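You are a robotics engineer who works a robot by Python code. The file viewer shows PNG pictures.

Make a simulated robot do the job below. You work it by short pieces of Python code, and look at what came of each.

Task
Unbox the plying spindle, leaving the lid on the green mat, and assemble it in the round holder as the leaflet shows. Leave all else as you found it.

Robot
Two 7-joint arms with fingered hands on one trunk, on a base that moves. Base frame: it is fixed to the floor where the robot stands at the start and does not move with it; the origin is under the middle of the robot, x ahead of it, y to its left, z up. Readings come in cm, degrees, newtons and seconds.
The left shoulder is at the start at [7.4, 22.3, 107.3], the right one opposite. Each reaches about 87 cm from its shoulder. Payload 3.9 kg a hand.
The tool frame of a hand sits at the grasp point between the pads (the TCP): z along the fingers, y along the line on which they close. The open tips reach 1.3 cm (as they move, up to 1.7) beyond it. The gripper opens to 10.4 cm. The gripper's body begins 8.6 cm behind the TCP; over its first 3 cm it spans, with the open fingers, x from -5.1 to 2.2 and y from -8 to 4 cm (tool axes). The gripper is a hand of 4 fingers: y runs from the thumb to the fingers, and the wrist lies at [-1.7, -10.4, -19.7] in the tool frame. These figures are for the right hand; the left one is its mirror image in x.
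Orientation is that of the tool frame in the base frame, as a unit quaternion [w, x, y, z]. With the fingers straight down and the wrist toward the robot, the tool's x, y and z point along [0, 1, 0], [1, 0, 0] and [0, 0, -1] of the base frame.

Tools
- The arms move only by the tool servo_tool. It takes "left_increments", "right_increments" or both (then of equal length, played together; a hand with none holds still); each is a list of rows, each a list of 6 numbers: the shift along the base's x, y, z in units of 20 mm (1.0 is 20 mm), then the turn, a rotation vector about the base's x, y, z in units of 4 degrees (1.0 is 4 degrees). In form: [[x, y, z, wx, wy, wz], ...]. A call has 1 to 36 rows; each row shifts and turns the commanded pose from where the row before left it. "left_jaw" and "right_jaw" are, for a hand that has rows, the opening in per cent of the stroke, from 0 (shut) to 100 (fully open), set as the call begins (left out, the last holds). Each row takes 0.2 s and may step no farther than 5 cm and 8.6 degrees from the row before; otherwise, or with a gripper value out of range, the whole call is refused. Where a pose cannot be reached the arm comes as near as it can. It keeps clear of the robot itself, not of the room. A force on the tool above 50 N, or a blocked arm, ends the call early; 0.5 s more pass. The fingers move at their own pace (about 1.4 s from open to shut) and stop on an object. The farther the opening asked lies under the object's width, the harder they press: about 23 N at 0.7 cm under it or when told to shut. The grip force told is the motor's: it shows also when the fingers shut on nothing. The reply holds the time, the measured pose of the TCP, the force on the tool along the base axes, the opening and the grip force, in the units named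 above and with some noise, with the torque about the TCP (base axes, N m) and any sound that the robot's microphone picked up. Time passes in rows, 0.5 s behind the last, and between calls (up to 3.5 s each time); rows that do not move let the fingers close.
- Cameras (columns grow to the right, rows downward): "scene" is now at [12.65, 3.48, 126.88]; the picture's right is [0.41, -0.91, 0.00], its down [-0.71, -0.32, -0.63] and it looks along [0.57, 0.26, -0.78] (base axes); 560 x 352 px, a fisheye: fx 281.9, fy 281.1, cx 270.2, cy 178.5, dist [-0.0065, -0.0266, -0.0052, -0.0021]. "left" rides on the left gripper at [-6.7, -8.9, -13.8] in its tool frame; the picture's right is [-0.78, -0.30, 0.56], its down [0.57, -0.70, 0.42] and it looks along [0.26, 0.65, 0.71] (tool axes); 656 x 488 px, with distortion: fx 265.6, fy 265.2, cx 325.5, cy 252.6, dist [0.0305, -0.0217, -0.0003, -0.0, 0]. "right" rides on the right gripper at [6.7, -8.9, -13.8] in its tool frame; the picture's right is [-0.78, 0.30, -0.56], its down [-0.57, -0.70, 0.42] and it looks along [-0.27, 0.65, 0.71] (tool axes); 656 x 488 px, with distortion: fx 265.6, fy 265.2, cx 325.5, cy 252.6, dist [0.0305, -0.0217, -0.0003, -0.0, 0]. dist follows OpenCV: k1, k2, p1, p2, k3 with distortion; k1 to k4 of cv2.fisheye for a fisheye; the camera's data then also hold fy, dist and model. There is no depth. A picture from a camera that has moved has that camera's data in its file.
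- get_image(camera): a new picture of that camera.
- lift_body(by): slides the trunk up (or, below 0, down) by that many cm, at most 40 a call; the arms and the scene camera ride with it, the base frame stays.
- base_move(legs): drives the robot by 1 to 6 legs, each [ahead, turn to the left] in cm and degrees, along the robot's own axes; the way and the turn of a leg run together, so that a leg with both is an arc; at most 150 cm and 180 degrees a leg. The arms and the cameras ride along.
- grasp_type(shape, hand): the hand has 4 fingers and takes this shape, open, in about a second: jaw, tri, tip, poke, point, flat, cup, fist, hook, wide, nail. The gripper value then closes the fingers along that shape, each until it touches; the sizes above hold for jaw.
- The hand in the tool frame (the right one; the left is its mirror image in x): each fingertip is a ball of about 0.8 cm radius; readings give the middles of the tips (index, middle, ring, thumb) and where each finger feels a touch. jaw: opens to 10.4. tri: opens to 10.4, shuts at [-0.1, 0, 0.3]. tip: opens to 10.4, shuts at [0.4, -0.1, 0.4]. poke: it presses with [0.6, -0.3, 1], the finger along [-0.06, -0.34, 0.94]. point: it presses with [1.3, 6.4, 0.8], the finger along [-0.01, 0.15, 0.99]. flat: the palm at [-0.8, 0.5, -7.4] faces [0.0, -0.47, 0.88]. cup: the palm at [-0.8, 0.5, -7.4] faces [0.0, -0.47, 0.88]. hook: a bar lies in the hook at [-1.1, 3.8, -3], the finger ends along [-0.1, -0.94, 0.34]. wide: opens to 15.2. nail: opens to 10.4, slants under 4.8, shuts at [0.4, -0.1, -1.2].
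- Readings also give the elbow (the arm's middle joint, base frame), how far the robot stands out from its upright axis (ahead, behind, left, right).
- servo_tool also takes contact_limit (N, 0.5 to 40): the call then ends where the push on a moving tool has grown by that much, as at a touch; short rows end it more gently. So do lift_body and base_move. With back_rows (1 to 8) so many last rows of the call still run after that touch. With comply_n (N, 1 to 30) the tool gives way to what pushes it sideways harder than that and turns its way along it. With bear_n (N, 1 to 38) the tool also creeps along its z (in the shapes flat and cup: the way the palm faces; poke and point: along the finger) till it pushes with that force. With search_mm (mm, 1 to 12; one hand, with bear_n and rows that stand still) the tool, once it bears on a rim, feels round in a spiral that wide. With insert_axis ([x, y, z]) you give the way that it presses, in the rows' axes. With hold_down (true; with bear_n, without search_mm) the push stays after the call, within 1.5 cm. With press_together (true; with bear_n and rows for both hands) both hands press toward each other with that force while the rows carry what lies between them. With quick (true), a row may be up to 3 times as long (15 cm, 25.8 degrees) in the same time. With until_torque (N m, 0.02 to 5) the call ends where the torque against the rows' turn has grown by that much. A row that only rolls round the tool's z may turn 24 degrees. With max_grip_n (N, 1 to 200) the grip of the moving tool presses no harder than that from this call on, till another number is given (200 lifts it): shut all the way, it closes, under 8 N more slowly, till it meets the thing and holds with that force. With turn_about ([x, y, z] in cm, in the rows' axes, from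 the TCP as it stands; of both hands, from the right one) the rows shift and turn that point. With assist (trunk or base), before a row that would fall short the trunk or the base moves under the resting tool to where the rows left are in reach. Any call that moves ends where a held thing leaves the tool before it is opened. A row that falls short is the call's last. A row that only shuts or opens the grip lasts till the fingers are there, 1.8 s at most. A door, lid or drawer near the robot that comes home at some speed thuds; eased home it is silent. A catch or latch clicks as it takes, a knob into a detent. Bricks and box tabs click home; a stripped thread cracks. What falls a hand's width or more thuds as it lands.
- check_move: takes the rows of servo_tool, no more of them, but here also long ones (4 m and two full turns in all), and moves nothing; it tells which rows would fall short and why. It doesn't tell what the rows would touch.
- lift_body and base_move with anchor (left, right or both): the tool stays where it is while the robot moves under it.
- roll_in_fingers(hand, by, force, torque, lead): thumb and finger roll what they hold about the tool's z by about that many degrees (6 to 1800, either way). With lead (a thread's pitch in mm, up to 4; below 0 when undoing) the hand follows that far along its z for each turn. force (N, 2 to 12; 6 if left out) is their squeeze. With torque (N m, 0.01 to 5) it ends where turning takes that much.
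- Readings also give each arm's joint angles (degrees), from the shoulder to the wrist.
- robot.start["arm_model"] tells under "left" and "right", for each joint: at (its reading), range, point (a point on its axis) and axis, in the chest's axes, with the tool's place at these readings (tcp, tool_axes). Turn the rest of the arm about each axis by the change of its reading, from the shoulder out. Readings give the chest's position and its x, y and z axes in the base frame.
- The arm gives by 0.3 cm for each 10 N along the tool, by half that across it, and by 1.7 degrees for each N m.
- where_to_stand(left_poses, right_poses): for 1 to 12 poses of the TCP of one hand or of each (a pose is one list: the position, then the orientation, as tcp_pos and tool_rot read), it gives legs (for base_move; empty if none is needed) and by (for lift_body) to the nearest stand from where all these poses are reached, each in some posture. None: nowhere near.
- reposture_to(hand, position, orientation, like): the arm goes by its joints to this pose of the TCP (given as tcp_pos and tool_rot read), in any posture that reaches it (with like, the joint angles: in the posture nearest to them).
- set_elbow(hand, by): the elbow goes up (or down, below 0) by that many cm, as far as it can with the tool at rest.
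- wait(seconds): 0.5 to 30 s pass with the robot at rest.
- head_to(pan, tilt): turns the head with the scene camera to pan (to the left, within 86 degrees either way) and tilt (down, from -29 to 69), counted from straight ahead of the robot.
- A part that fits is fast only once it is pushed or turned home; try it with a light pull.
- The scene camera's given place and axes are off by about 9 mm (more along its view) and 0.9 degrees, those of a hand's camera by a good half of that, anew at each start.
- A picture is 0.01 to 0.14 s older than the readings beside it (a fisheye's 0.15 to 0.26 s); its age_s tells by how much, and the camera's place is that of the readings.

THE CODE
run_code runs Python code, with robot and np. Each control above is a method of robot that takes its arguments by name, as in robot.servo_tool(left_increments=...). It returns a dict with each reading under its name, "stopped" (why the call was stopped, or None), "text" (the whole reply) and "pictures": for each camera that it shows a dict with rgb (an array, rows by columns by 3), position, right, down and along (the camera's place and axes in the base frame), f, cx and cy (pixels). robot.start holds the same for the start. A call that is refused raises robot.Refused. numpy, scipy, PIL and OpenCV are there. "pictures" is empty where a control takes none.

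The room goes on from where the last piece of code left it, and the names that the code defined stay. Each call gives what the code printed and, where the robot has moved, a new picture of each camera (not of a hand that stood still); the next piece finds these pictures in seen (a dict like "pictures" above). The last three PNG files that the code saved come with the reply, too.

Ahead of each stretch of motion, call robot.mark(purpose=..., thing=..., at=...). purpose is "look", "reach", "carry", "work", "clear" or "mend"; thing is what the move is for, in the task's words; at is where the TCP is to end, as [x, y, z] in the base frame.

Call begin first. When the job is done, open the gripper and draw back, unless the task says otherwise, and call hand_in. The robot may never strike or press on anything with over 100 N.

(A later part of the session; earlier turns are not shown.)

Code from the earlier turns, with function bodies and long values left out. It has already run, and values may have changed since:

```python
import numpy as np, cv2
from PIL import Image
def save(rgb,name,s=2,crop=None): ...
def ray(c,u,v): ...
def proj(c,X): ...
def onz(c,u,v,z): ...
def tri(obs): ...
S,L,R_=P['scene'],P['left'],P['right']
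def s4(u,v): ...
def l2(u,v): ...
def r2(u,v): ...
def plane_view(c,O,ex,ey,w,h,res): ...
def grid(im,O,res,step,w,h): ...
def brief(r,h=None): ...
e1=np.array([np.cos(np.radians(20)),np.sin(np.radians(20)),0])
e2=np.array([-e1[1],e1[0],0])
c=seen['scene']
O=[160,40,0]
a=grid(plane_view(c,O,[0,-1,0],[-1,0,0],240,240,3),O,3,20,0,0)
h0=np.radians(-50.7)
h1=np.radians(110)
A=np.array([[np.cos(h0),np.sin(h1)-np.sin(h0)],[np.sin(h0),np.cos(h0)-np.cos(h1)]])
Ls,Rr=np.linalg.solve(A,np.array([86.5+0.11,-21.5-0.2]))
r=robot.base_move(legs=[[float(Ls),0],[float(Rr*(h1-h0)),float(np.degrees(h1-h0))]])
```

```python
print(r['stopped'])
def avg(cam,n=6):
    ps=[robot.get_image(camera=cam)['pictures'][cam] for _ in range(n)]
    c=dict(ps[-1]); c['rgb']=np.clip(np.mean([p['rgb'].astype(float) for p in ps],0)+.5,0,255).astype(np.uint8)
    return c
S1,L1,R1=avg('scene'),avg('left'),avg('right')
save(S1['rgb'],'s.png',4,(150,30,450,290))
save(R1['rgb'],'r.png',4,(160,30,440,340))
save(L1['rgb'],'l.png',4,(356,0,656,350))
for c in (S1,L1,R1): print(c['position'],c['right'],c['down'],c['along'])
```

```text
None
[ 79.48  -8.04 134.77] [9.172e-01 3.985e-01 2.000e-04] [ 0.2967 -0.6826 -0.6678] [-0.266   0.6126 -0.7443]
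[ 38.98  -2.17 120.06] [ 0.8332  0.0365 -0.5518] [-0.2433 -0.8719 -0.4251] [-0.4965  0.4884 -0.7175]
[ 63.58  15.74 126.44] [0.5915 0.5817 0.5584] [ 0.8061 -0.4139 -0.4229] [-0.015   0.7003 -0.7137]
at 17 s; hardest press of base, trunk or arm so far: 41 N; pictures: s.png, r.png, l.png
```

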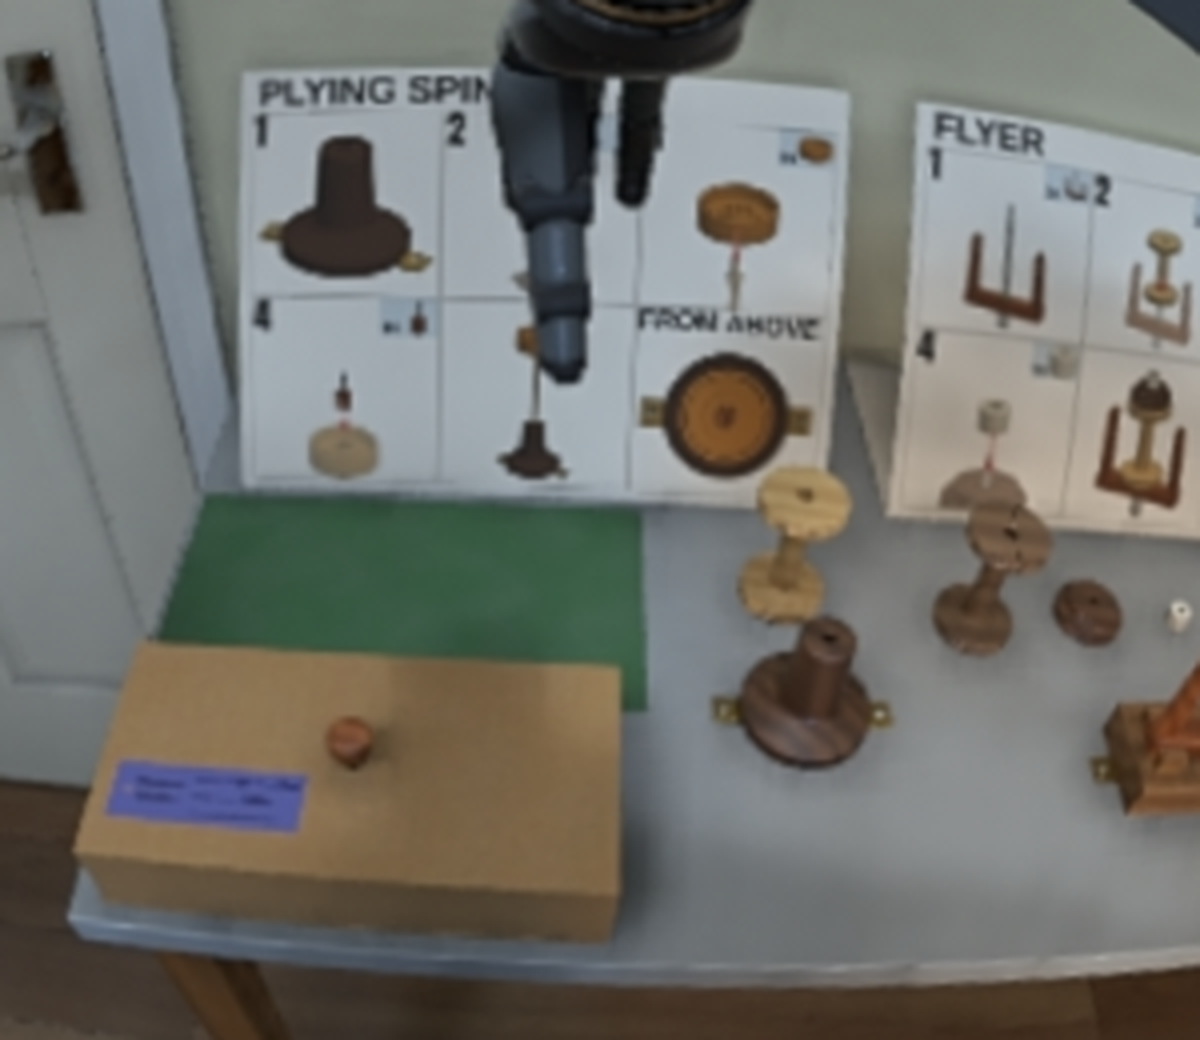

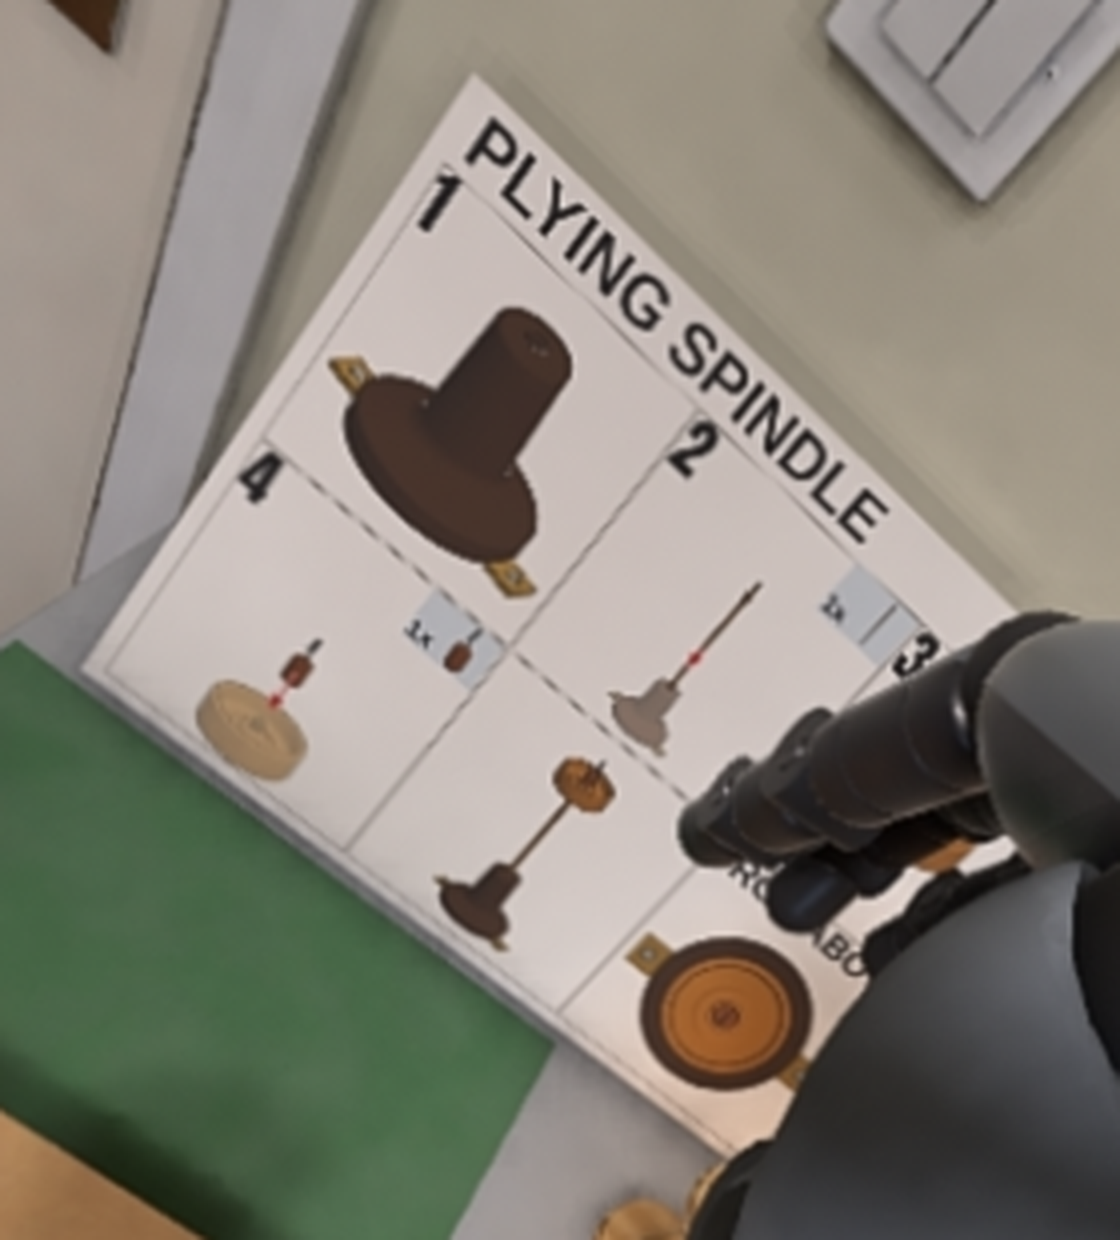

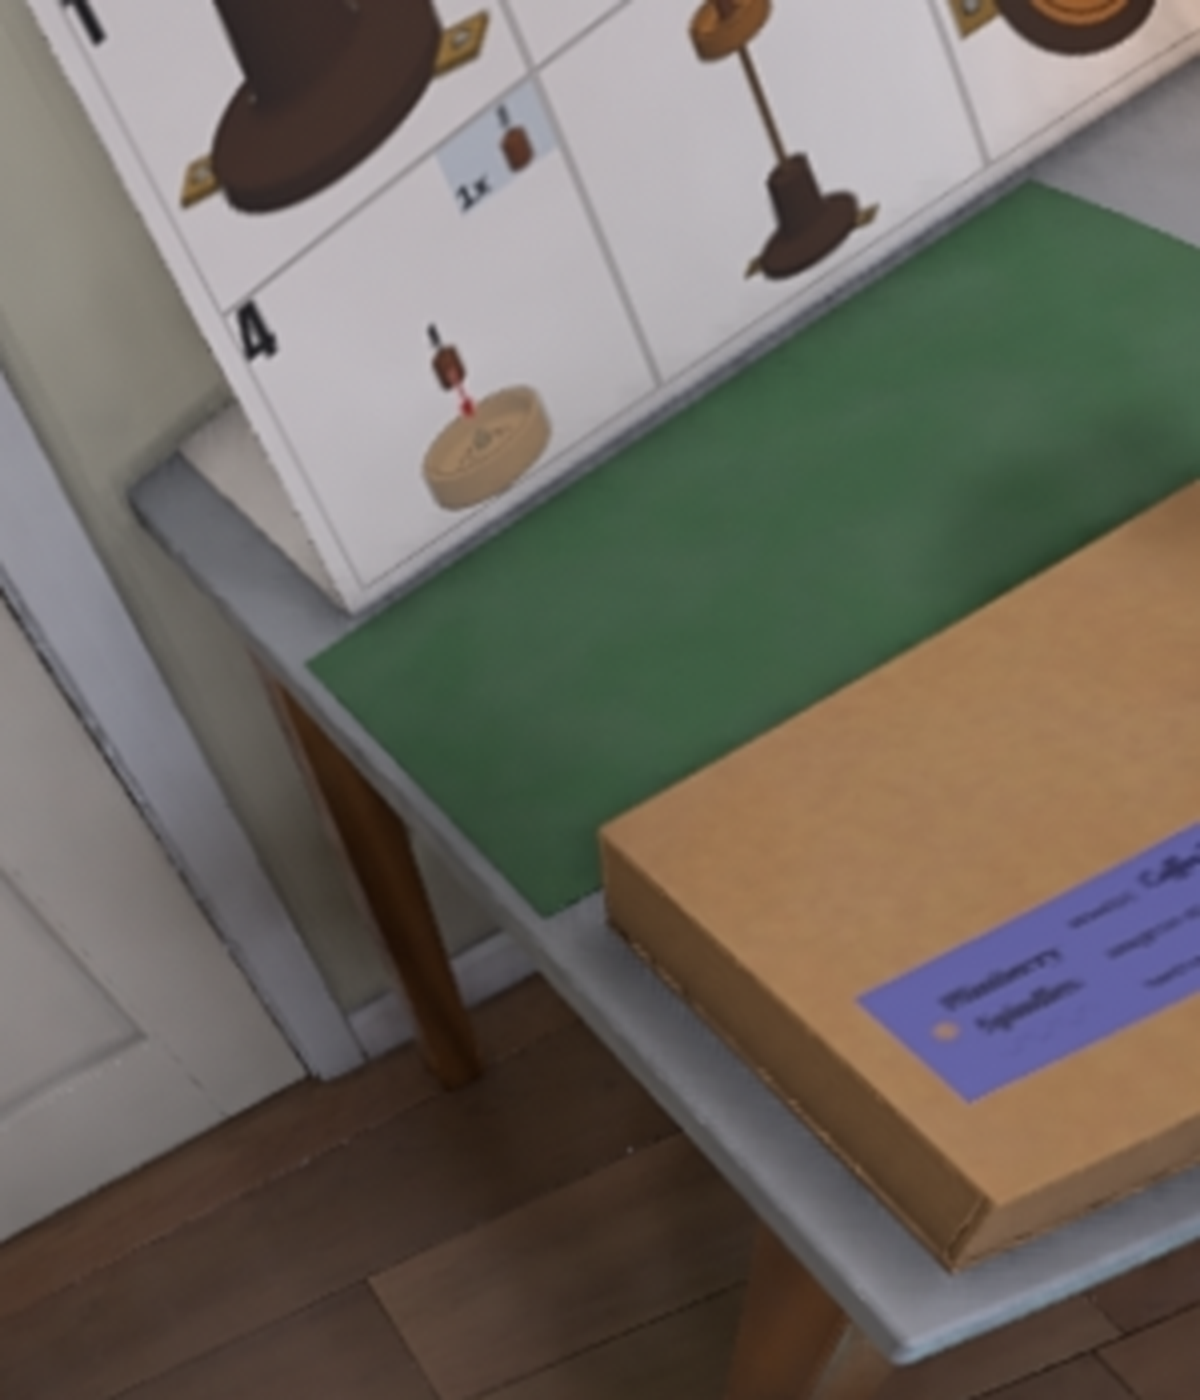

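```python
def tiles(items,name,half=14,s=8,cols=6):
    T=[]
    for lab,c,u,v in items:
        u0,v0=int(round(u))-half,int(round(v))-half
        M=np.array([[1/s,0,u0+0.5/s-0.5],[0,1/s,v0+0.5/s-0.5]])
        n=(2*half+1)*s
        t=cv2.warpAffine(c['rgb'],M,(n,n),flags=cv2.INTER_CUBIC|cv2.WARP_INVERSE_MAP)
        x,y=(u-u0+.5)*s-.5,(v-v0+.5)*s-.5
        x,y=int(round(x)),int(round(y))
        for a,b in [((x-14,y),(x-5,y)),((x+5,y),(x+14,y)),((x,y-14),(x,y-5)),((x,y+5),(x,y+14))]:
            cv2.line(t,a,b,(0,255,255),1)
        cv2.putText(t,f"{lab} {u:.1f},{v:.1f}",(2,12),0,0.42,(255,255,0),1)
        t[-1]=0;t[:,-1]=0
        T.append(t)
    while len(T)%cols: T.append(np.zeros_like(T[0]))
    Image.fromarray(np.vstack([np.hstack(T[i:i+cols]) for i in range(0,len(T),cols)])).save(name)
def cr(x0,y0,s): return lambda u,v:(x0+(u+.5)/s-.5,y0+(v+.5)/s-.5)
fs0,f2,fs1,fr1,fl1=cr(90,0,4),cr(0,0,2),cr(150,30,4),cr(160,30,4),cr(356,0,4)
C={'S0':S,'L0':L,'R0':R_,'S1':S1,'L1':L1,'R1':R1}
# lid corners: A = low u, low v ; B = high u, low v ; Cc = high u, high v ; D = low u, high v
OB={
 'lidA':{'S0':fs0(1002,700),'R0':f2(308,667),'S1':fs1(74,851),'L1':fl1(992,1205)},
 'lidB':{'S0':fs0(965,373),'L0':f2(873,147),'R0':f2(436,305),'S1':fs1(622,893),'R1':(183,487)},
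 'lidC':{'S0':fs0(752,362),'L0':f2(755,294),'R0':f2(217,204),'S1':fs1(619,667),'R1':(252.5,367)},
 'lidD':{'S0':fs0(716,682),'L0':f2(1230,430),'S1':fs1(146,643),'L1':fl1(600,830),'R1':(66,247)},
 'matA':{'S0':fs0(692,770),'L0':f2(1225,528),'L1':fl1(545,918)},
 'matB':{'S0':fs0(736,410),'L0':f2(754,349),'S1':fs1(647,709)},
 'matC':{'S0':fs0(495,405),'L0':f2(628,505),'S1':fs1(641,512),'R1':fr1(555,1044),'L1':fl1(1030,180)},
 'matD':{'S0':fs0(371,749),'L0':f2(979,821),'S1':fs1(207,493),'R1':fr1(18,641),'L1':fl1(305,663)},
 'leafTL':{'S1':fs1(243,72),'R1':fr1(474,72)},
 'hole':{'S0':fs0(743,257),'L0':f2(648,268),'R0':f2(263,86),'S1':fs1(829,638)},
 'bob':{'S0':fs0(609,241),'L0':f2(567,349),'S1':fs1(805,495)},
 'labA':{'S0':fs0(957,675),'R0':f2(269,633),'S1':fs1(106,816),'L1':fl1(968,1103)},
 'labD':{'S0':fs0(884,672),'R0':f2(182,620),'S1':fs1(121,760),'L1':fl1(856,999)},
 'labB':{'S0':fs0(947,533),'R0':f2(337,462),'L0':f2(1097,181),'S1':fs1(299,832),'R1':(62,392)},
 'labC':{'S0':fs0(883,529),'R0':f2(269,443),'L0':f2(1055,231),'S1':fs1(309,774),'R1':(92,362)},
}
its=[(k+' '+n,C[n],*uv) for k,d in OB.items() for n,uv in d.items()]
tiles(its[:30],'t1.png',half=12); tiles(its[30:],'t2.png',half=12)
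```

```text
at 17 s; hardest press of base, trunk or arm so far: 41 N; pictures: t1.png, t2.png
```

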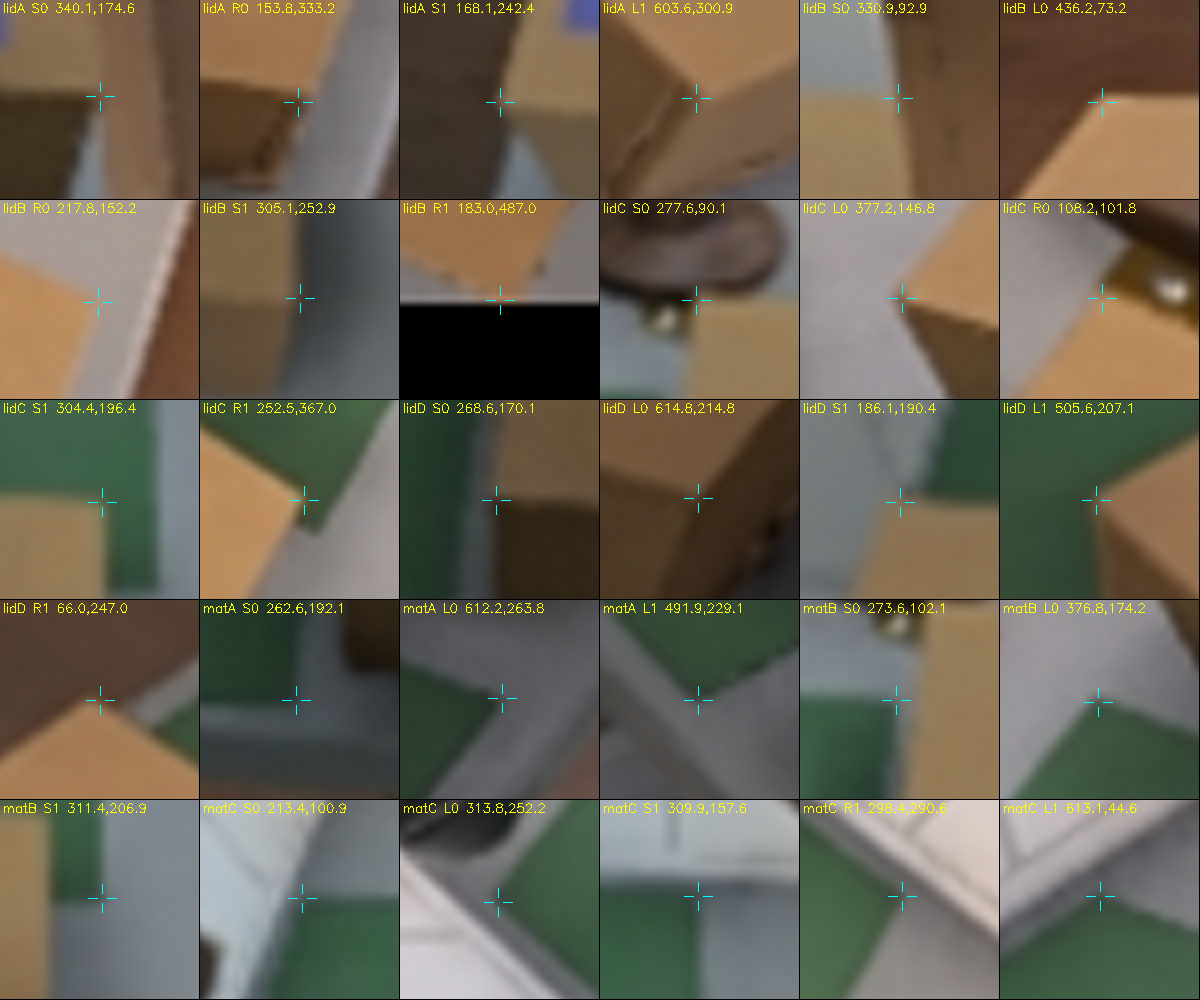

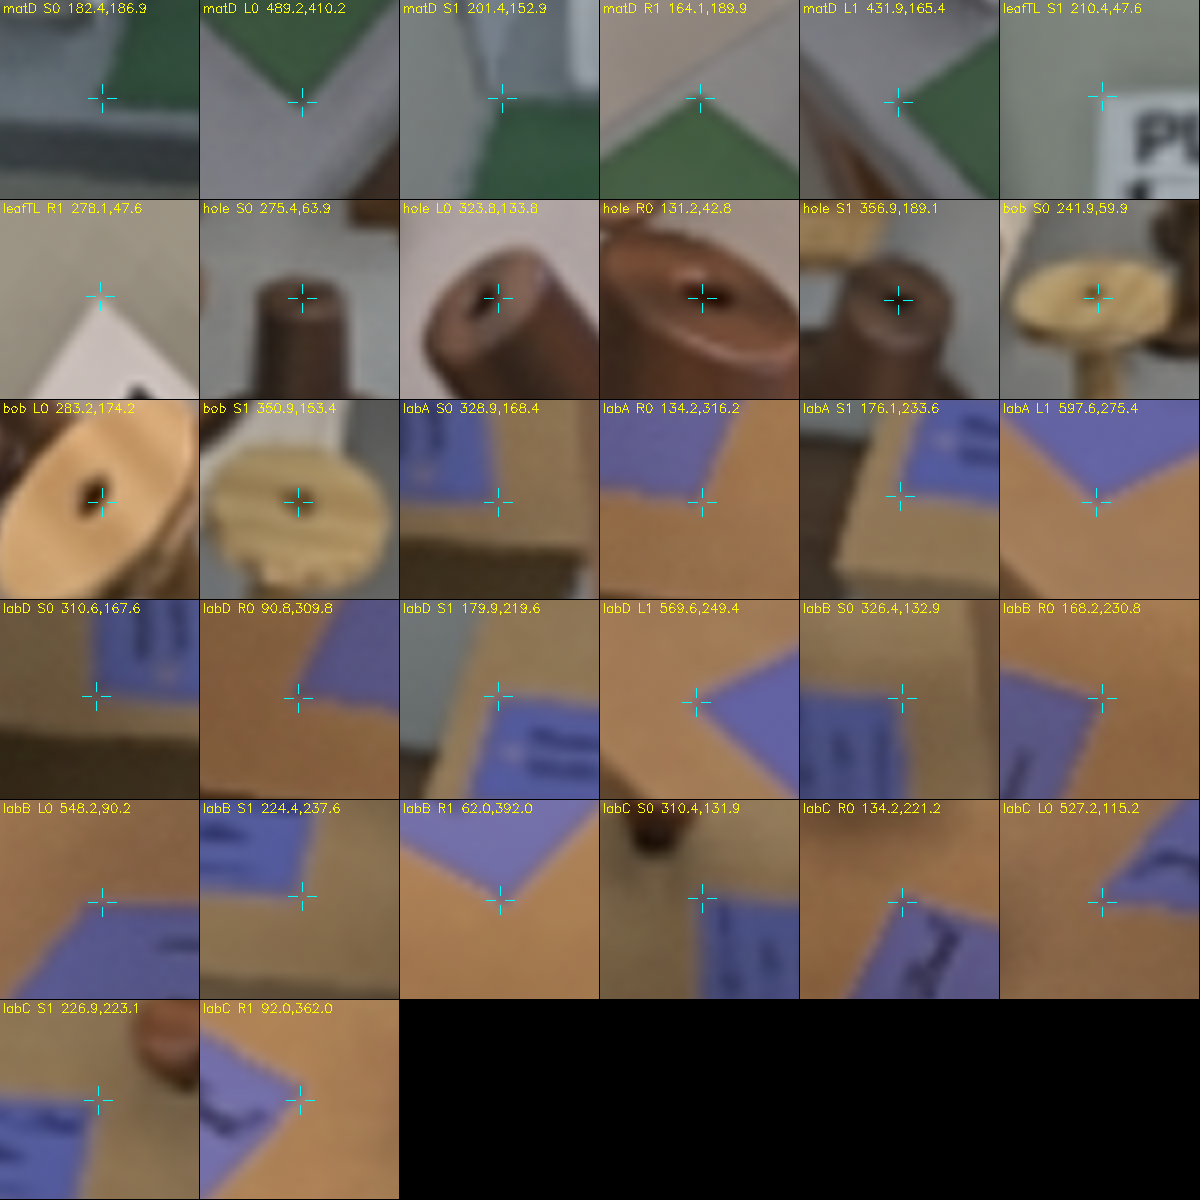

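```python
from scipy.optimize import least_squares
from scipy.spatial.transform import Rotation as Rot
OB['lidB'].pop('R1'); OB['lidB']['L0']=(435.8,72.4); OB['lidD']['L0']=(614.4,214.3); OB['lidA']['R0']=(153.8,332.6)
OB['lidC']['S1']=(304.6,196.0); OB['lidC']['R1']=(252.7,366.5); OB['matB']['R1']=(254,371.3)
OB['hole']['L0']=(322.7,133.6); OB['hole']['R0']=(131.4,42.3); OB['bob']['L0']=(282.2,173.8); OB['labB']['L0']=(546.8,90.2)
OB['matB']['S0']=(273.6,101.6); OB['matD']['S0']=(182.4,187.8); OB['matB']['S1']=(311.4,207.5); OB['lidC']['S0']=(277.3,90.2)
CAMOF={'S':0,'L':1,'R':2}
def corr(c,p,bp=None):
    M=np.array([c['right'],c['down'],c['along']]).T
    U,_,Vt=np.linalg.svd(M); M=U@Vt
    pos=np.array(c['position'])+M@p[:3]; M=M@Rot.from_rotvec(np.radians(p[3:6])).as_matrix()
    if bp is not None:
        Q=Rot.from_euler('z',bp[2],degrees=True).as_matrix(); pos=Q@pos+np.array([bp[0],bp[1],0]); M=Q@M
    d=dict(c); d.update(position=pos,right=M[:,0],down=M[:,1],along=M[:,2]); return d
PLANES=[['lidA','lidB','lidC','lidD','labA','labB','labC','labD'],['matA','matB','matC','matD']]
def BA(verbose=True,extra=None):
    names=list(OB); X0=np.array([tri([(C[n],*uv) for n,uv in OB[k].items()])[0] for k in names])
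    def res(x,out=False):
        P_=x[:18].reshape(3,6); bp=x[18:21]; X=dict(zip(names,x[21:].reshape(-1,3)))
        cc={n:corr(c,P_[CAMOF[n[0]]],bp if n[1:]=='0' else None) for n,c in C.items()}
        rs=[];rep={}
        for k in names:
            for n,uv in OB[k].items():
                e=proj(cc[n],X[k])[0]-uv; rs+=list(e/0.6); rep[k,n]=e
        for i,(st,sr) in enumerate([(0.6,0.6),(0.35,0.35),(0.35,0.35)]):
            rs+=list(P_[i,:3]/st)+list(P_[i,3:]/sr)
        rs+=list(bp/np.array([0.3,0.3,0.2]))
        for pl in PLANES:
            z=np.array([X[k][2] for k in pl]); rs+=list((z-z.mean())/0.03)
        if extra: rs+=extra(P_,X,cc)
        return (P_,bp,X,rep) if out else np.array(rs)
    s=least_squares(res,np.r_[np.zeros(21),X0.ravel()],loss='soft_l1',f_scale=2)
    P_,bp,X,rep=res(s.x,True)
    if verbose:
        print(P_.round(2),bp.round(2))
        print('rms px',np.sqrt(np.mean([e@e for e in rep.values()])), [(k,e.round(1)) for k,e in rep.items() if np.hypot(*e)>1.2])
        for k in names: print(k,X[k].round(2))
    return P_,X
CP,XP=BA()
def cal(c,cam): return corr(c,CP[{'scene':0,'left':1,'right':2}[cam]])
```

```text
[[-1.09 -0.46  0.16 -0.2  -0.69 -0.12]
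 [ 0.65 -0.3  -0.33 -0.05  0.56 -0.49]
 [ 0.2  -0.21  0.3   0.25 -0.73  0.07]] [-0.23  0.16  0.05]
rms px 0.5961898687569931 [(('lidC', 'R1'), array([-1.4, -0.1])), (('lidD', 'L1'), array([-0.1, -1.3])), (('lidD', 'R1'), array([-0.7,  1.2]))]
lidA [48.26  7.21 86.15]
lidB [74.25 16.7  86.16]
lidC [69.38 29.74 86.16]
lidD [43.66 20.31 86.15]
matA [41.93 20.87 80.41]
matB [71.08 31.61 80.41]
matC [65.11 47.78 80.41]
matD [35.95 37.11 80.41]
leafTL [ 29.7   57.16 104.26]
hole [79.77 35.05 87.84]
bob [76.08 44.26 89.23]
labA [48.7   9.69 86.16]
labD [47.5  12.93 86.16]
labB [58.44 13.33 86.17]
labC [57.24 16.52 86.16]
at 17 s; hardest press of base, trunk or arm so far: 41 N; pictures: none, as the robot has not moved
```

```python
e1=np.array([np.cos(np.radians(20.1)),np.sin(np.radians(20.1)),0]); e2=np.array([-e1[1],e1[0],0]); ez=np.array([0,0,1.])
CC={n:corr(c,CP[CAMOF[n[0]]],np.array([-0.23,0.16,0.05]) if n[1:]=='0' else None) for n,c in C.items()}
def side_view(c,X,w=6,h=6,res=50,up=ez):
    # view on the vertical plane through X that faces the camera; X in the middle; ticks each cm
    X=np.array(X,float); d=X-c['position']; rgt=np.cross(d,up); rgt/=np.linalg.norm(rgt)
    im=plane_view(c,X-rgt*w/2+up*h/2,rgt,-up,w,h,res).copy()
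    for k in np.arange(-int(h/2),int(h/2)+.1):
        y=int((h/2-k)*res); cv2.line(im,(0,y),(10,y),(255,255,0),1); cv2.line(im,(int(w*res/2)-4,y),(int(w*res/2)+4,y),(0,255,255),1); cv2.putText(im,f"{X@up+k:.1f}",(12,y+4),0,0.35,(255,255,0))
    for k in np.arange(-int(w/2),int(w/2)+.1):
        x=int((w/2+k)*res); cv2.line(im,(x,im.shape[0]-10),(x,im.shape[0]),(255,255,0),1)
    return im
kn=np.array([58.9,18.5,87.15])
Image.fromarray(np.hstack([side_view(CC[n],kn,6,8,45) for n in ['L0','R0','R1','S1','S0']])).save('k.png')
AM=robot.start['arm_model']
def fk(h,q,all_=False):
    m=AM[h]; T=np.eye(4); pts=[];axs=[]
    for i in range(7):
        a=np.array(m['axis'][i]); a=a/np.linalg.norm(a); p=np.array(m['point'][i])
        pts.append(T[:3,:3]@p+T[:3,3]); axs.append(T[:3,:3]@a)
        Rr=Rot.from_rotvec(a*np.radians(q[i]-m['at'][i])).as_matrix()
        Ti=np.eye(4); Ti[:3,:3]=Rr; Ti[:3,3]=p-Rr@p; T=T@Ti
    pos=T[:3,:3]@np.array(m['tcp'])+T[:3,3]; Rm=T[:3,:3]@np.array(m['tool_axes']).T
    return (pos,Rm,np.array(pts),np.array(axs)) if all_ else (pos,Rm)
def q2R(q): return Rot.from_quat([q[1],q[2],q[3],q[0]]).as_matrix()
def R2q(M): q=Rot.from_matrix(M).as_quat(); return [float(q[3]),float(q[0]),float(q[1]),float(q[2])]
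st=r
def chest(st): return np.array(st['chest position']),np.array(st['chest axes']).T
for h in ('left','right'):
    p,M=fk(h,st[h+'_joint angles']); cp,cM=chest(st); print(cM@p+cp,st[h+'_tcp_pos'])
def ik(h,pos,Rm,q0,st,dz=0,w=0.002):
    cp,cM=chest(st); p=cM.T@(np.array(pos)-cp-np.array([0,0,dz])); M=cM.T@Rm
    rg=np.array(AM[h]['range']); q0=np.clip(q0,rg[:,0]+1e-3,rg[:,1]-1e-3)
    def f(q):
        a,b=fk(h,q); return np.r_[a-p,np.degrees(Rot.from_matrix(b@M.T).as_rotvec())*0.5,w*(q-q0)]
    s=least_squares(f,q0,bounds=(rg[:,0],rg[:,1]))
    return s.x,np.linalg.norm(s.fun[:6]),cM@fk(h,s.x,True)[2][3]+cp+np.array([0,0,dz])
def Rdown(yaw):
    y=np.array([np.cos(np.radians(yaw)),np.sin(np.radians(yaw)),0]); z=-ez; return np.array([np.cross(y,z),y,z]).T
for yaw in (110,130,150):
    q=np.array(st['right_joint angles'])
    for p in ([58.9,18.5,88],[58.9,18.5,95],[53.5,34.3,95],[53.5,34.3,87]):
        q,e,el=ik('right',p,Rdown(yaw),q,st); print(yaw,p,q.round(0),round(e,2),el.round(0))
```

```text
[ 29.24897339   3.3512461  106.34139337] [29.31, 3.28, 106.15]
[ 66.1096521   26.40750817 112.88637388] [66.2, 26.38, 112.62]
110 [58.9, 18.5, 88] [  78.   30.  -73.  105. -135.   91.  -87.] 0.0 [ 95.  24. 112.]
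110 [58.9, 18.5, 95] [  83.   32.  -67.  107. -128.   96.  -90.] 0.0 [ 95.  25. 115.]
110 [53.5, 34.3, 95] [  83.   29.  -65.   75. -128.   80. -113.] 0.0 [ 93.  24. 115.]
110 [53.5, 34.3, 87] [  77.   26.  -70.   73. -134.   73. -110.] 0.0 [ 93.  24. 112.]
130 [58.9, 18.5, 88] [  75.   37.  -72.  109. -134.   77. -106.] 0.0 [ 98.  25. 112.]
130 [58.9, 18.5, 95] [  80.   39.  -66.  110. -126.   82. -109.] 0.0 [ 98.  25. 115.]
130 [53.5, 34.3, 95] [  80.   33.  -64.   77. -121.   68. -135.] 0.0 [ 96.  25. 114.]
130 [53.5, 34.3, 87] [  74.   31.  -68.   75. -127.   61. -132.] 0.0 [ 95.  24. 111.]
150 [58.9, 18.5, 88] [  72.   42.  -71.  109. -127.   63. -129.] 0.0 [101.  25. 112.]
150 [58.9, 18.5, 95] [  78.   44.  -66.  110. -118.   68. -132.] 0.0 [101.  25. 115.]
150 [53.5, 34.3, 95] [  77.   35.  -62.   74. -109.   59. -162.] 0.0 [ 97.  25. 113.]
150 [53.5, 34.3, 87] [  71.   32.  -66.   71. -114.   52. -162.] 0.0 [ 97.  24. 110.]
at 17 s; hardest press of base, trunk or arm so far: 41 N; pictures: k.png
```

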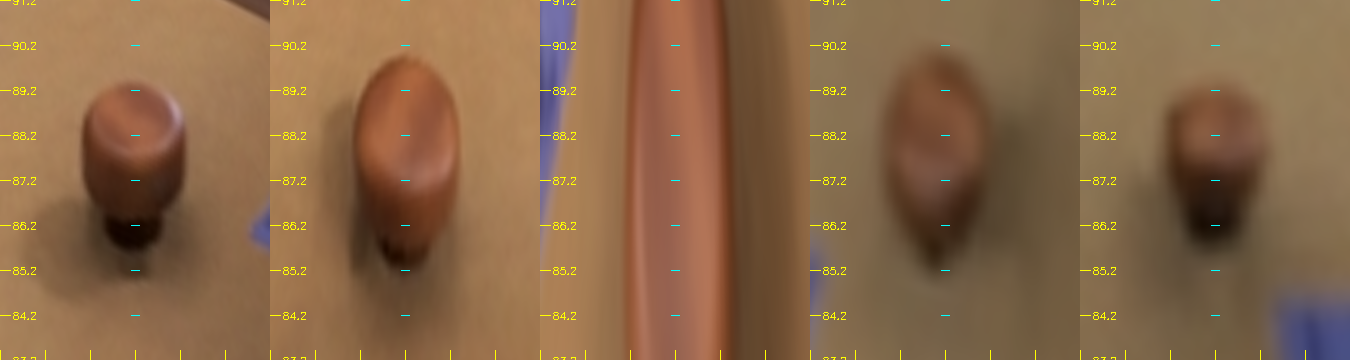

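```python
from scipy.interpolate import PchipInterpolator
def pose(h,s=None):
    s=s or st; return np.array(s[h+'_tcp_pos'],float),q2R(s[h+'_tool_rot'])
def plan(p0,M0,wps,v=3.0,w=6.5,nmin=2,ease=True):
    # smooth path through waypoints [(pos, R or None)], returns poses per row
    Ps=[np.array(p0,float)];Ms=[M0]
    for p,M in wps: Ps.append(np.array(p,float)); Ms.append(Ms[-1] if M is None else M)
    seg=[max(np.linalg.norm(Ps[i+1]-Ps[i])/v,np.degrees(Rot.from_matrix(Ms[i+1]@Ms[i].T).magnitude())/w,1e-3) for i in range(len(Ps)-1)]
    t=np.r_[0,np.cumsum(seg)]
    n=max(nmin,int(np.ceil(t[-1]*(1.25 if ease else 1))))
    u=np.arange(1,n+1)/n
    if ease:
        a=0.2; f=lambda x: np.where(x<a,x*x/(2*a),np.where(x>1-a,(1-a)-(1-x)**2/(2*a),x-a/2))/(1-a)
        u=f(u)
    tt=np.clip(u*t[-1],0,t[-1])
    pp=PchipInterpolator(t,np.array(Ps))(tt) if len(Ps)>2 else Ps[0]+np.outer(u,Ps[1]-Ps[0])
    from scipy.spatial.transform import Slerp
    mm=Slerp(t,Rot.from_matrix(np.array(Ms)))(tt).as_matrix()
    return list(zip(pp,mm))
def rows_of(p0,M0,poses):
    rows=[];p,M=p0,M0
    for pn,Mn in poses:
        rows.append([float(x) for x in np.r_[(pn-p)/2,np.degrees(Rot.from_matrix(Mn@M.T).as_rotvec())/4]]); p,M=pn,Mn
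    return rows
def mkrows(h,wps,**k):
    p0,M0=pose(h); return rows_of(p0,M0,plan(p0,M0,wps,**k))
def rep(r,h):
    print(f"t={r['time_s']} stopped={r['stopped']} pos={r[h+'_tcp_pos']} rot={r[h+'_tool_rot']} F={r[h+'_wrist_force']} T={r[h+'_ft_torque']} w={r[h+'_grip_width']} f={r[h+'_finger_force']}")
    print('   q',r[h+'_joint angles'],'elbow',r[h+'_elbow'],'tips',r[h+'_fingertips'])
    skip=('time_s','left_tcp','left_tool','left_wrist','left_ft','left_grip','left_finger_f','left_shape','left_fingertips','left_joint','left_elbow','right_tcp','right_tool','right_wrist','right_ft','right_grip','right_finger_f','right_shape','right_fingertips','right_joint','right_elbow','trunk travel','robot x','stands out','chest','head pan','hardest press of base, trunk or arm so far: 41 N','stops so far')
    for ln in r['text'].split('\n'):
        if not ln.startswith(skip): print('   >',ln)
def servo(h,rows,jaw=None,**k):
    global st
    a={h+'_increments':rows}
    if jaw is not None: a[h+'_jaw']=jaw
    st=robot.servo_tool(**a,**k); rep(st,h); return st
def go(h,wps,jaw=None,v=3.0,w=6.5,nmin=2,ease=True,**k):
    return servo(h,mkrows(h,wps,v=v,w=w,nmin=nmin,ease=ease),jaw,**k)
Z6=[0.]*6
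Mk=Rdown(113.5)
wp=[([58.9,18.5,93],Mk)]
print(robot.check_move(right_increments=mkrows('right',wp))['text'])
robot.mark(purpose="reach",thing="the knob of the box's lid",at=[58.9,18.5,88.1])
go('right',wp,jaw=50)
```

```text
every row is in reach
right fingertips at the last pose, as now bent (base frame): [[55.5, 23.4, 92.9], [57.5, 24.4, 92.8], [59.7, 25.3, 93.2], [61.3, 12.9, 93.1]]
t=19.0 stopped=None pos=[58.96, 18.45, 93.37] rot=[0.001, -0.204, 0.979, 0.0] F=[0.8, 0.2, -0.1] T=[-0.01, -0.01, -0.01] w=5.18 f=0.0
   q [83.5, 33.6, -70.1, 107.2, -127.6, 91.2, -91.4] elbow [95.1, 24.52, 115.59] tips [[0.99, 3.26, 0.43], [-1.09, 3.37, 0.45], [-3.21, 3.36, 0.03], [0.03, -3.48, 0.28]]
   > right joints allow a turn about the tool's z of: [290.0, -60.0]
at 19 s; hardest press of base, trunk or arm so far: 41 N; pictures: scene, right
```

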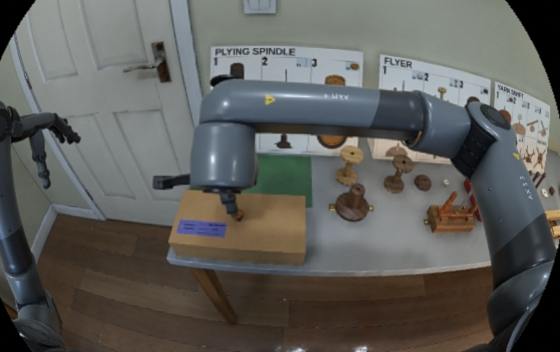

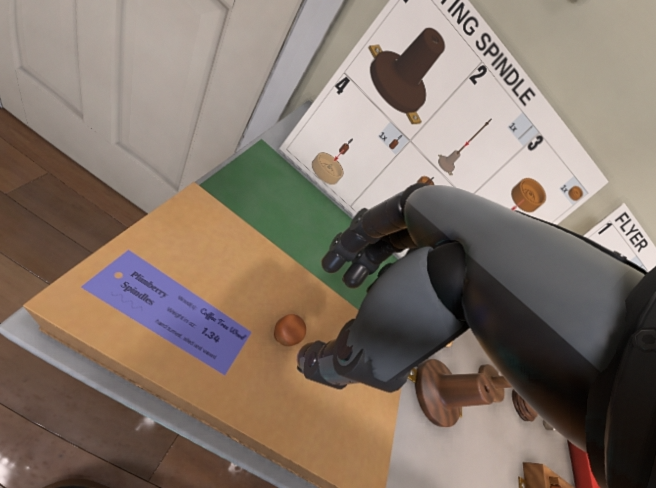

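```python
R2=avg('right'); C['R2']=R2
c=cal(R2,'right')
p,M=pose('right')
its=[]
for k in ['lidA','lidD','labA','labB','labC','labD','matD','hole']:
    its.append((k,R2,*proj(c,XP[k])[0]))
its.append(('knobtop',R2,*proj(c,[58.9,18.5,88.5])[0]))
for i,t in enumerate(st['right_fingertips']): its.append((f'tip{i}',R2,*proj(c,p+M@np.array(t))[0]))
tiles(its,'t1.png',half=20,s=6,cols=5)
Image.fromarray(side_view(c,kn,6,8,45)).save('k.png')
save(R2['rgb'],'r.png',4,(400,80,620,240))
```

```text
at 19 s; hardest press of base, trunk or arm so far: 41 N; pictures: t1.png, k.png, r.png
```

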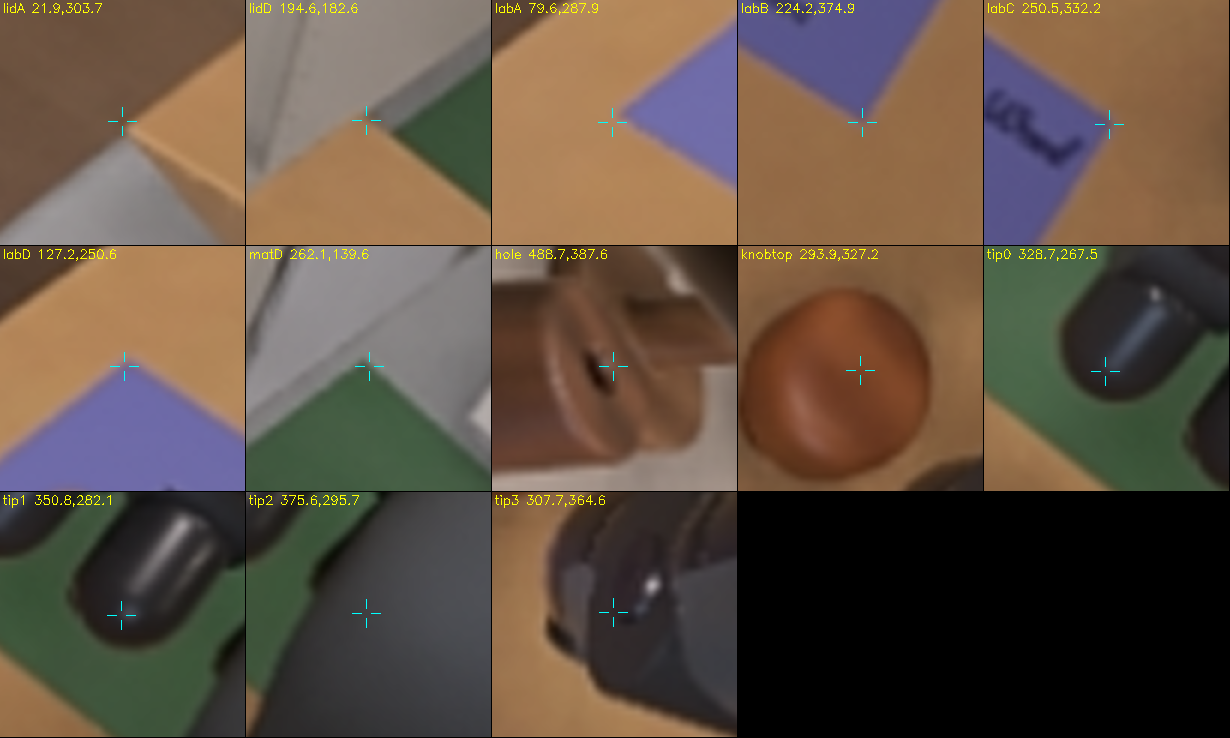

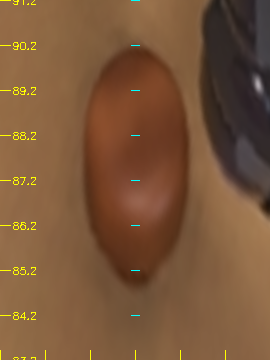

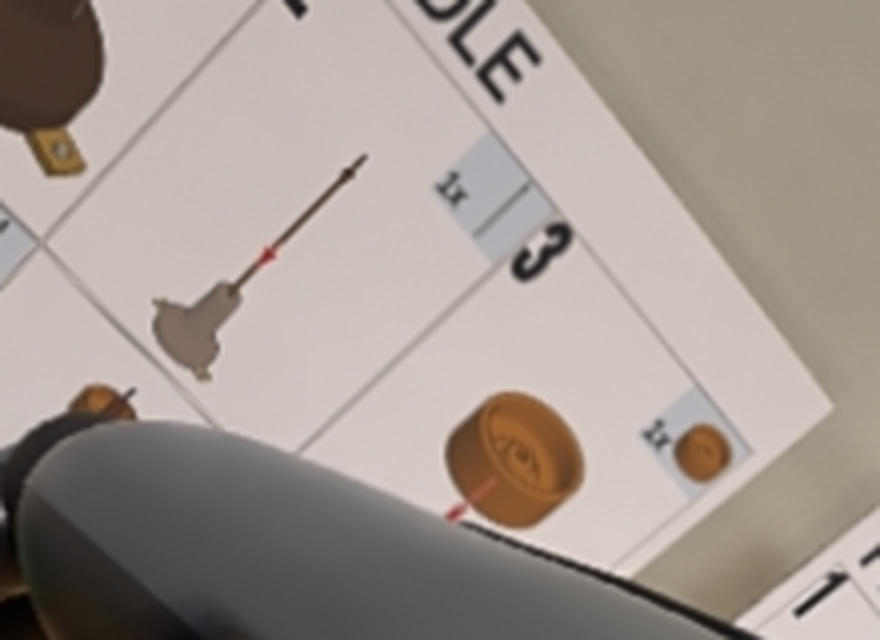

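```python
def fresh():
    global st
    g=robot.get_image(camera='scene')
    if 'right_tcp_pos' in g: st=g
    return g
g=fresh(); print(g['text'][:300]); print(pose('right')[0])
robot.mark(purpose="reach",thing="the knob of the box's lid",at=[58.9,18.5,88.1])
go('right',[([58.9,18.5,88.05],Mk)],v=1.5,contact_limit=6)
if st['stopped'] is None:
    servo('right',[Z6]*2,jaw=0,max_grip_n=18)
```

```text
taken
[58.96 18.45 93.37]
t=21.5 stopped=None pos=[58.83, 18.45, 87.95] rot=[0.001, -0.204, 0.979, 0.0] F=[0.4, -0.9, 0.1] T=[0.0, -0.02, -0.01] w=5.18 f=0.0
   q [80.2, 31.5, -75.3, 105.6, -132.9, 87.2, -88.9] elbow [94.74, 24.78, 113.26] tips [[0.99, 3.26, 0.43], [-1.09, 3.37, 0.45], [-3.21, 3.36, 0.03], [0.03, -3.48, 0.28]]
   > right joints allow a turn about the tool's z of: [280.0, -60.0]
t=24.0 stopped=None pos=[58.82, 18.48, 87.84] rot=[0.001, -0.204, 0.979, 0.0] F=[-0.2, -1.9, 1.5] T=[0.01, 0.01, -0.06] w=1.06 f=13.7
   q [80.2, 31.5, -75.2, 105.6, -132.9, 87.3, -88.8] elbow [94.74, 24.78, 113.26] tips [[0.72, 0.9, 0.39], [-1.09, 1.0, 0.37], [-3.03, 0.44, 0.01], [-0.02, -2.18, 0.21]]
   > left_mean force: [0.02, 0.08, 0.01]
   > right_mean force: [-0.07, -0.09, 0.44]
   > right_touch: [[0.39, 0.47, 0.45], [-0.72, 0.43, 0.54], -, [-0.19, -1.6, 0.34]]
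   > right joints allow a turn about the tool's z of: [280.0, -60.0]
at 24 s; hardest press of base, trunk or arm so far: 41 N; pictures: scene, right
```

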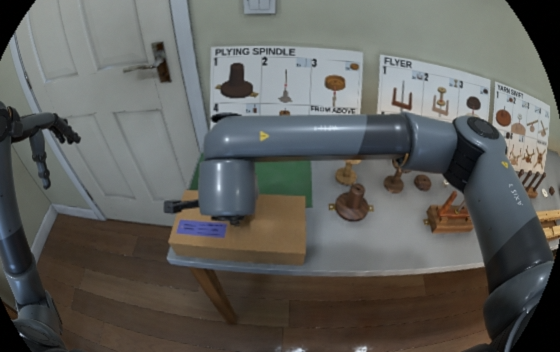

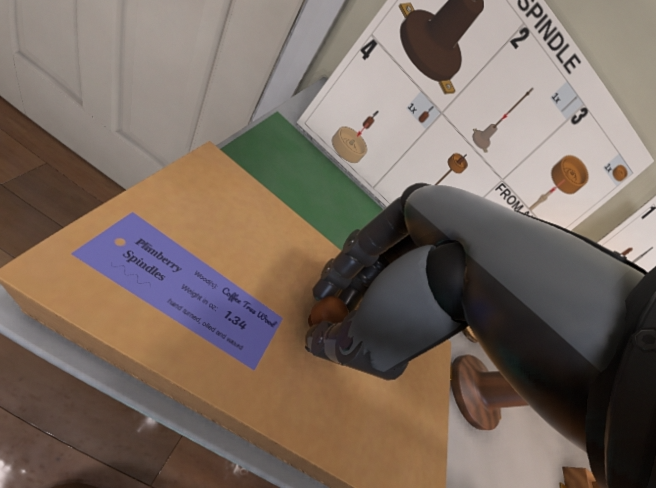

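```python
R3=avg('right',3); c=cal(R3,'right')
its=[(k,R3,*proj(c,XP[k])[0]) for k in ['lidD','labA','labB','labC','labD','matD']]
tiles(its,'t1.png',half=16,s=6,cols=6)
p,M=pose('right'); p_grasp=p.copy()
robot.mark(purpose="carry",thing="the lid, off the box",at=[float(p[0]),float(p[1]),95.0])
go('right',[(p+ez*7.0,None)],v=1.0)
```

```text
t=26.3 stopped=None pos=[58.88, 18.47, 94.85] rot=[0.001, -0.204, 0.979, 0.0] F=[0.2, 0.4, -1.2] T=[-0.01, 0.02, -0.01] w=0.86 f=18.0
   q [84.6, 34.0, -69.1, 107.2, -126.3, 91.9, -92.1] elbow [95.27, 24.89, 116.71] tips [[0.69, 0.74, 0.4], [-1.09, 1.11, 0.4], [-3.03, 0.44, 0.01], [-0.14, -2.12, 0.31]]
   > right_touch: [[0.38, 0.5, 0.5], [-0.9, 0.6, 0.44], -, [-0.18, -1.69, 0.45]]
   > right joints allow a turn about the tool's z of: [290.0, -60.0]
at 26 s; hardest press of base, trunk or arm so far: 41 N; pictures: scene, right, t1.png
```

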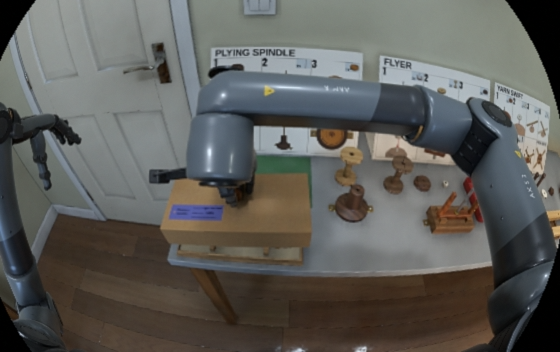

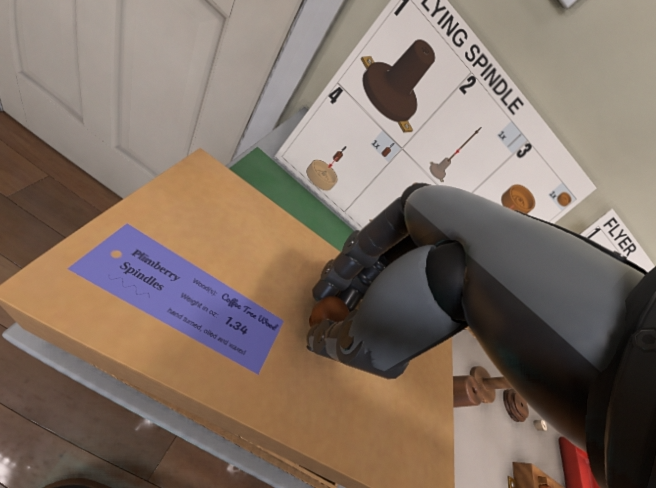

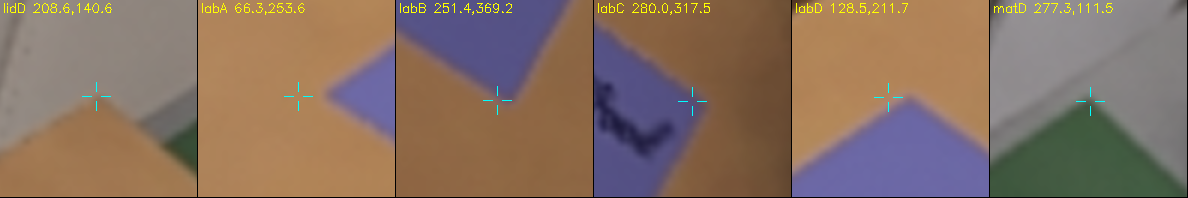

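```python
L4=avg('left',4); R4=avg('right',4); S4=avg('scene',4)
save(L4['rgb'],'l.png',5,(470,80,656,340)); save(S4['rgb'],'s.png',6,(150,160,330,280))
c=cal(R4,'right')
ob={'lidD':(201,148),'labA':(68.5,268),'labB':(259,374),'labC':(283,319.5),'labD':(126.5,223)}
tiles([(k,R4,*v) for k,v in ob.items()],'t1.png',half=12)
```

```text
at 26 s; hardest press of base, trunk or arm so far: 41 N; pictures: l.png, s.png, t1.png
```

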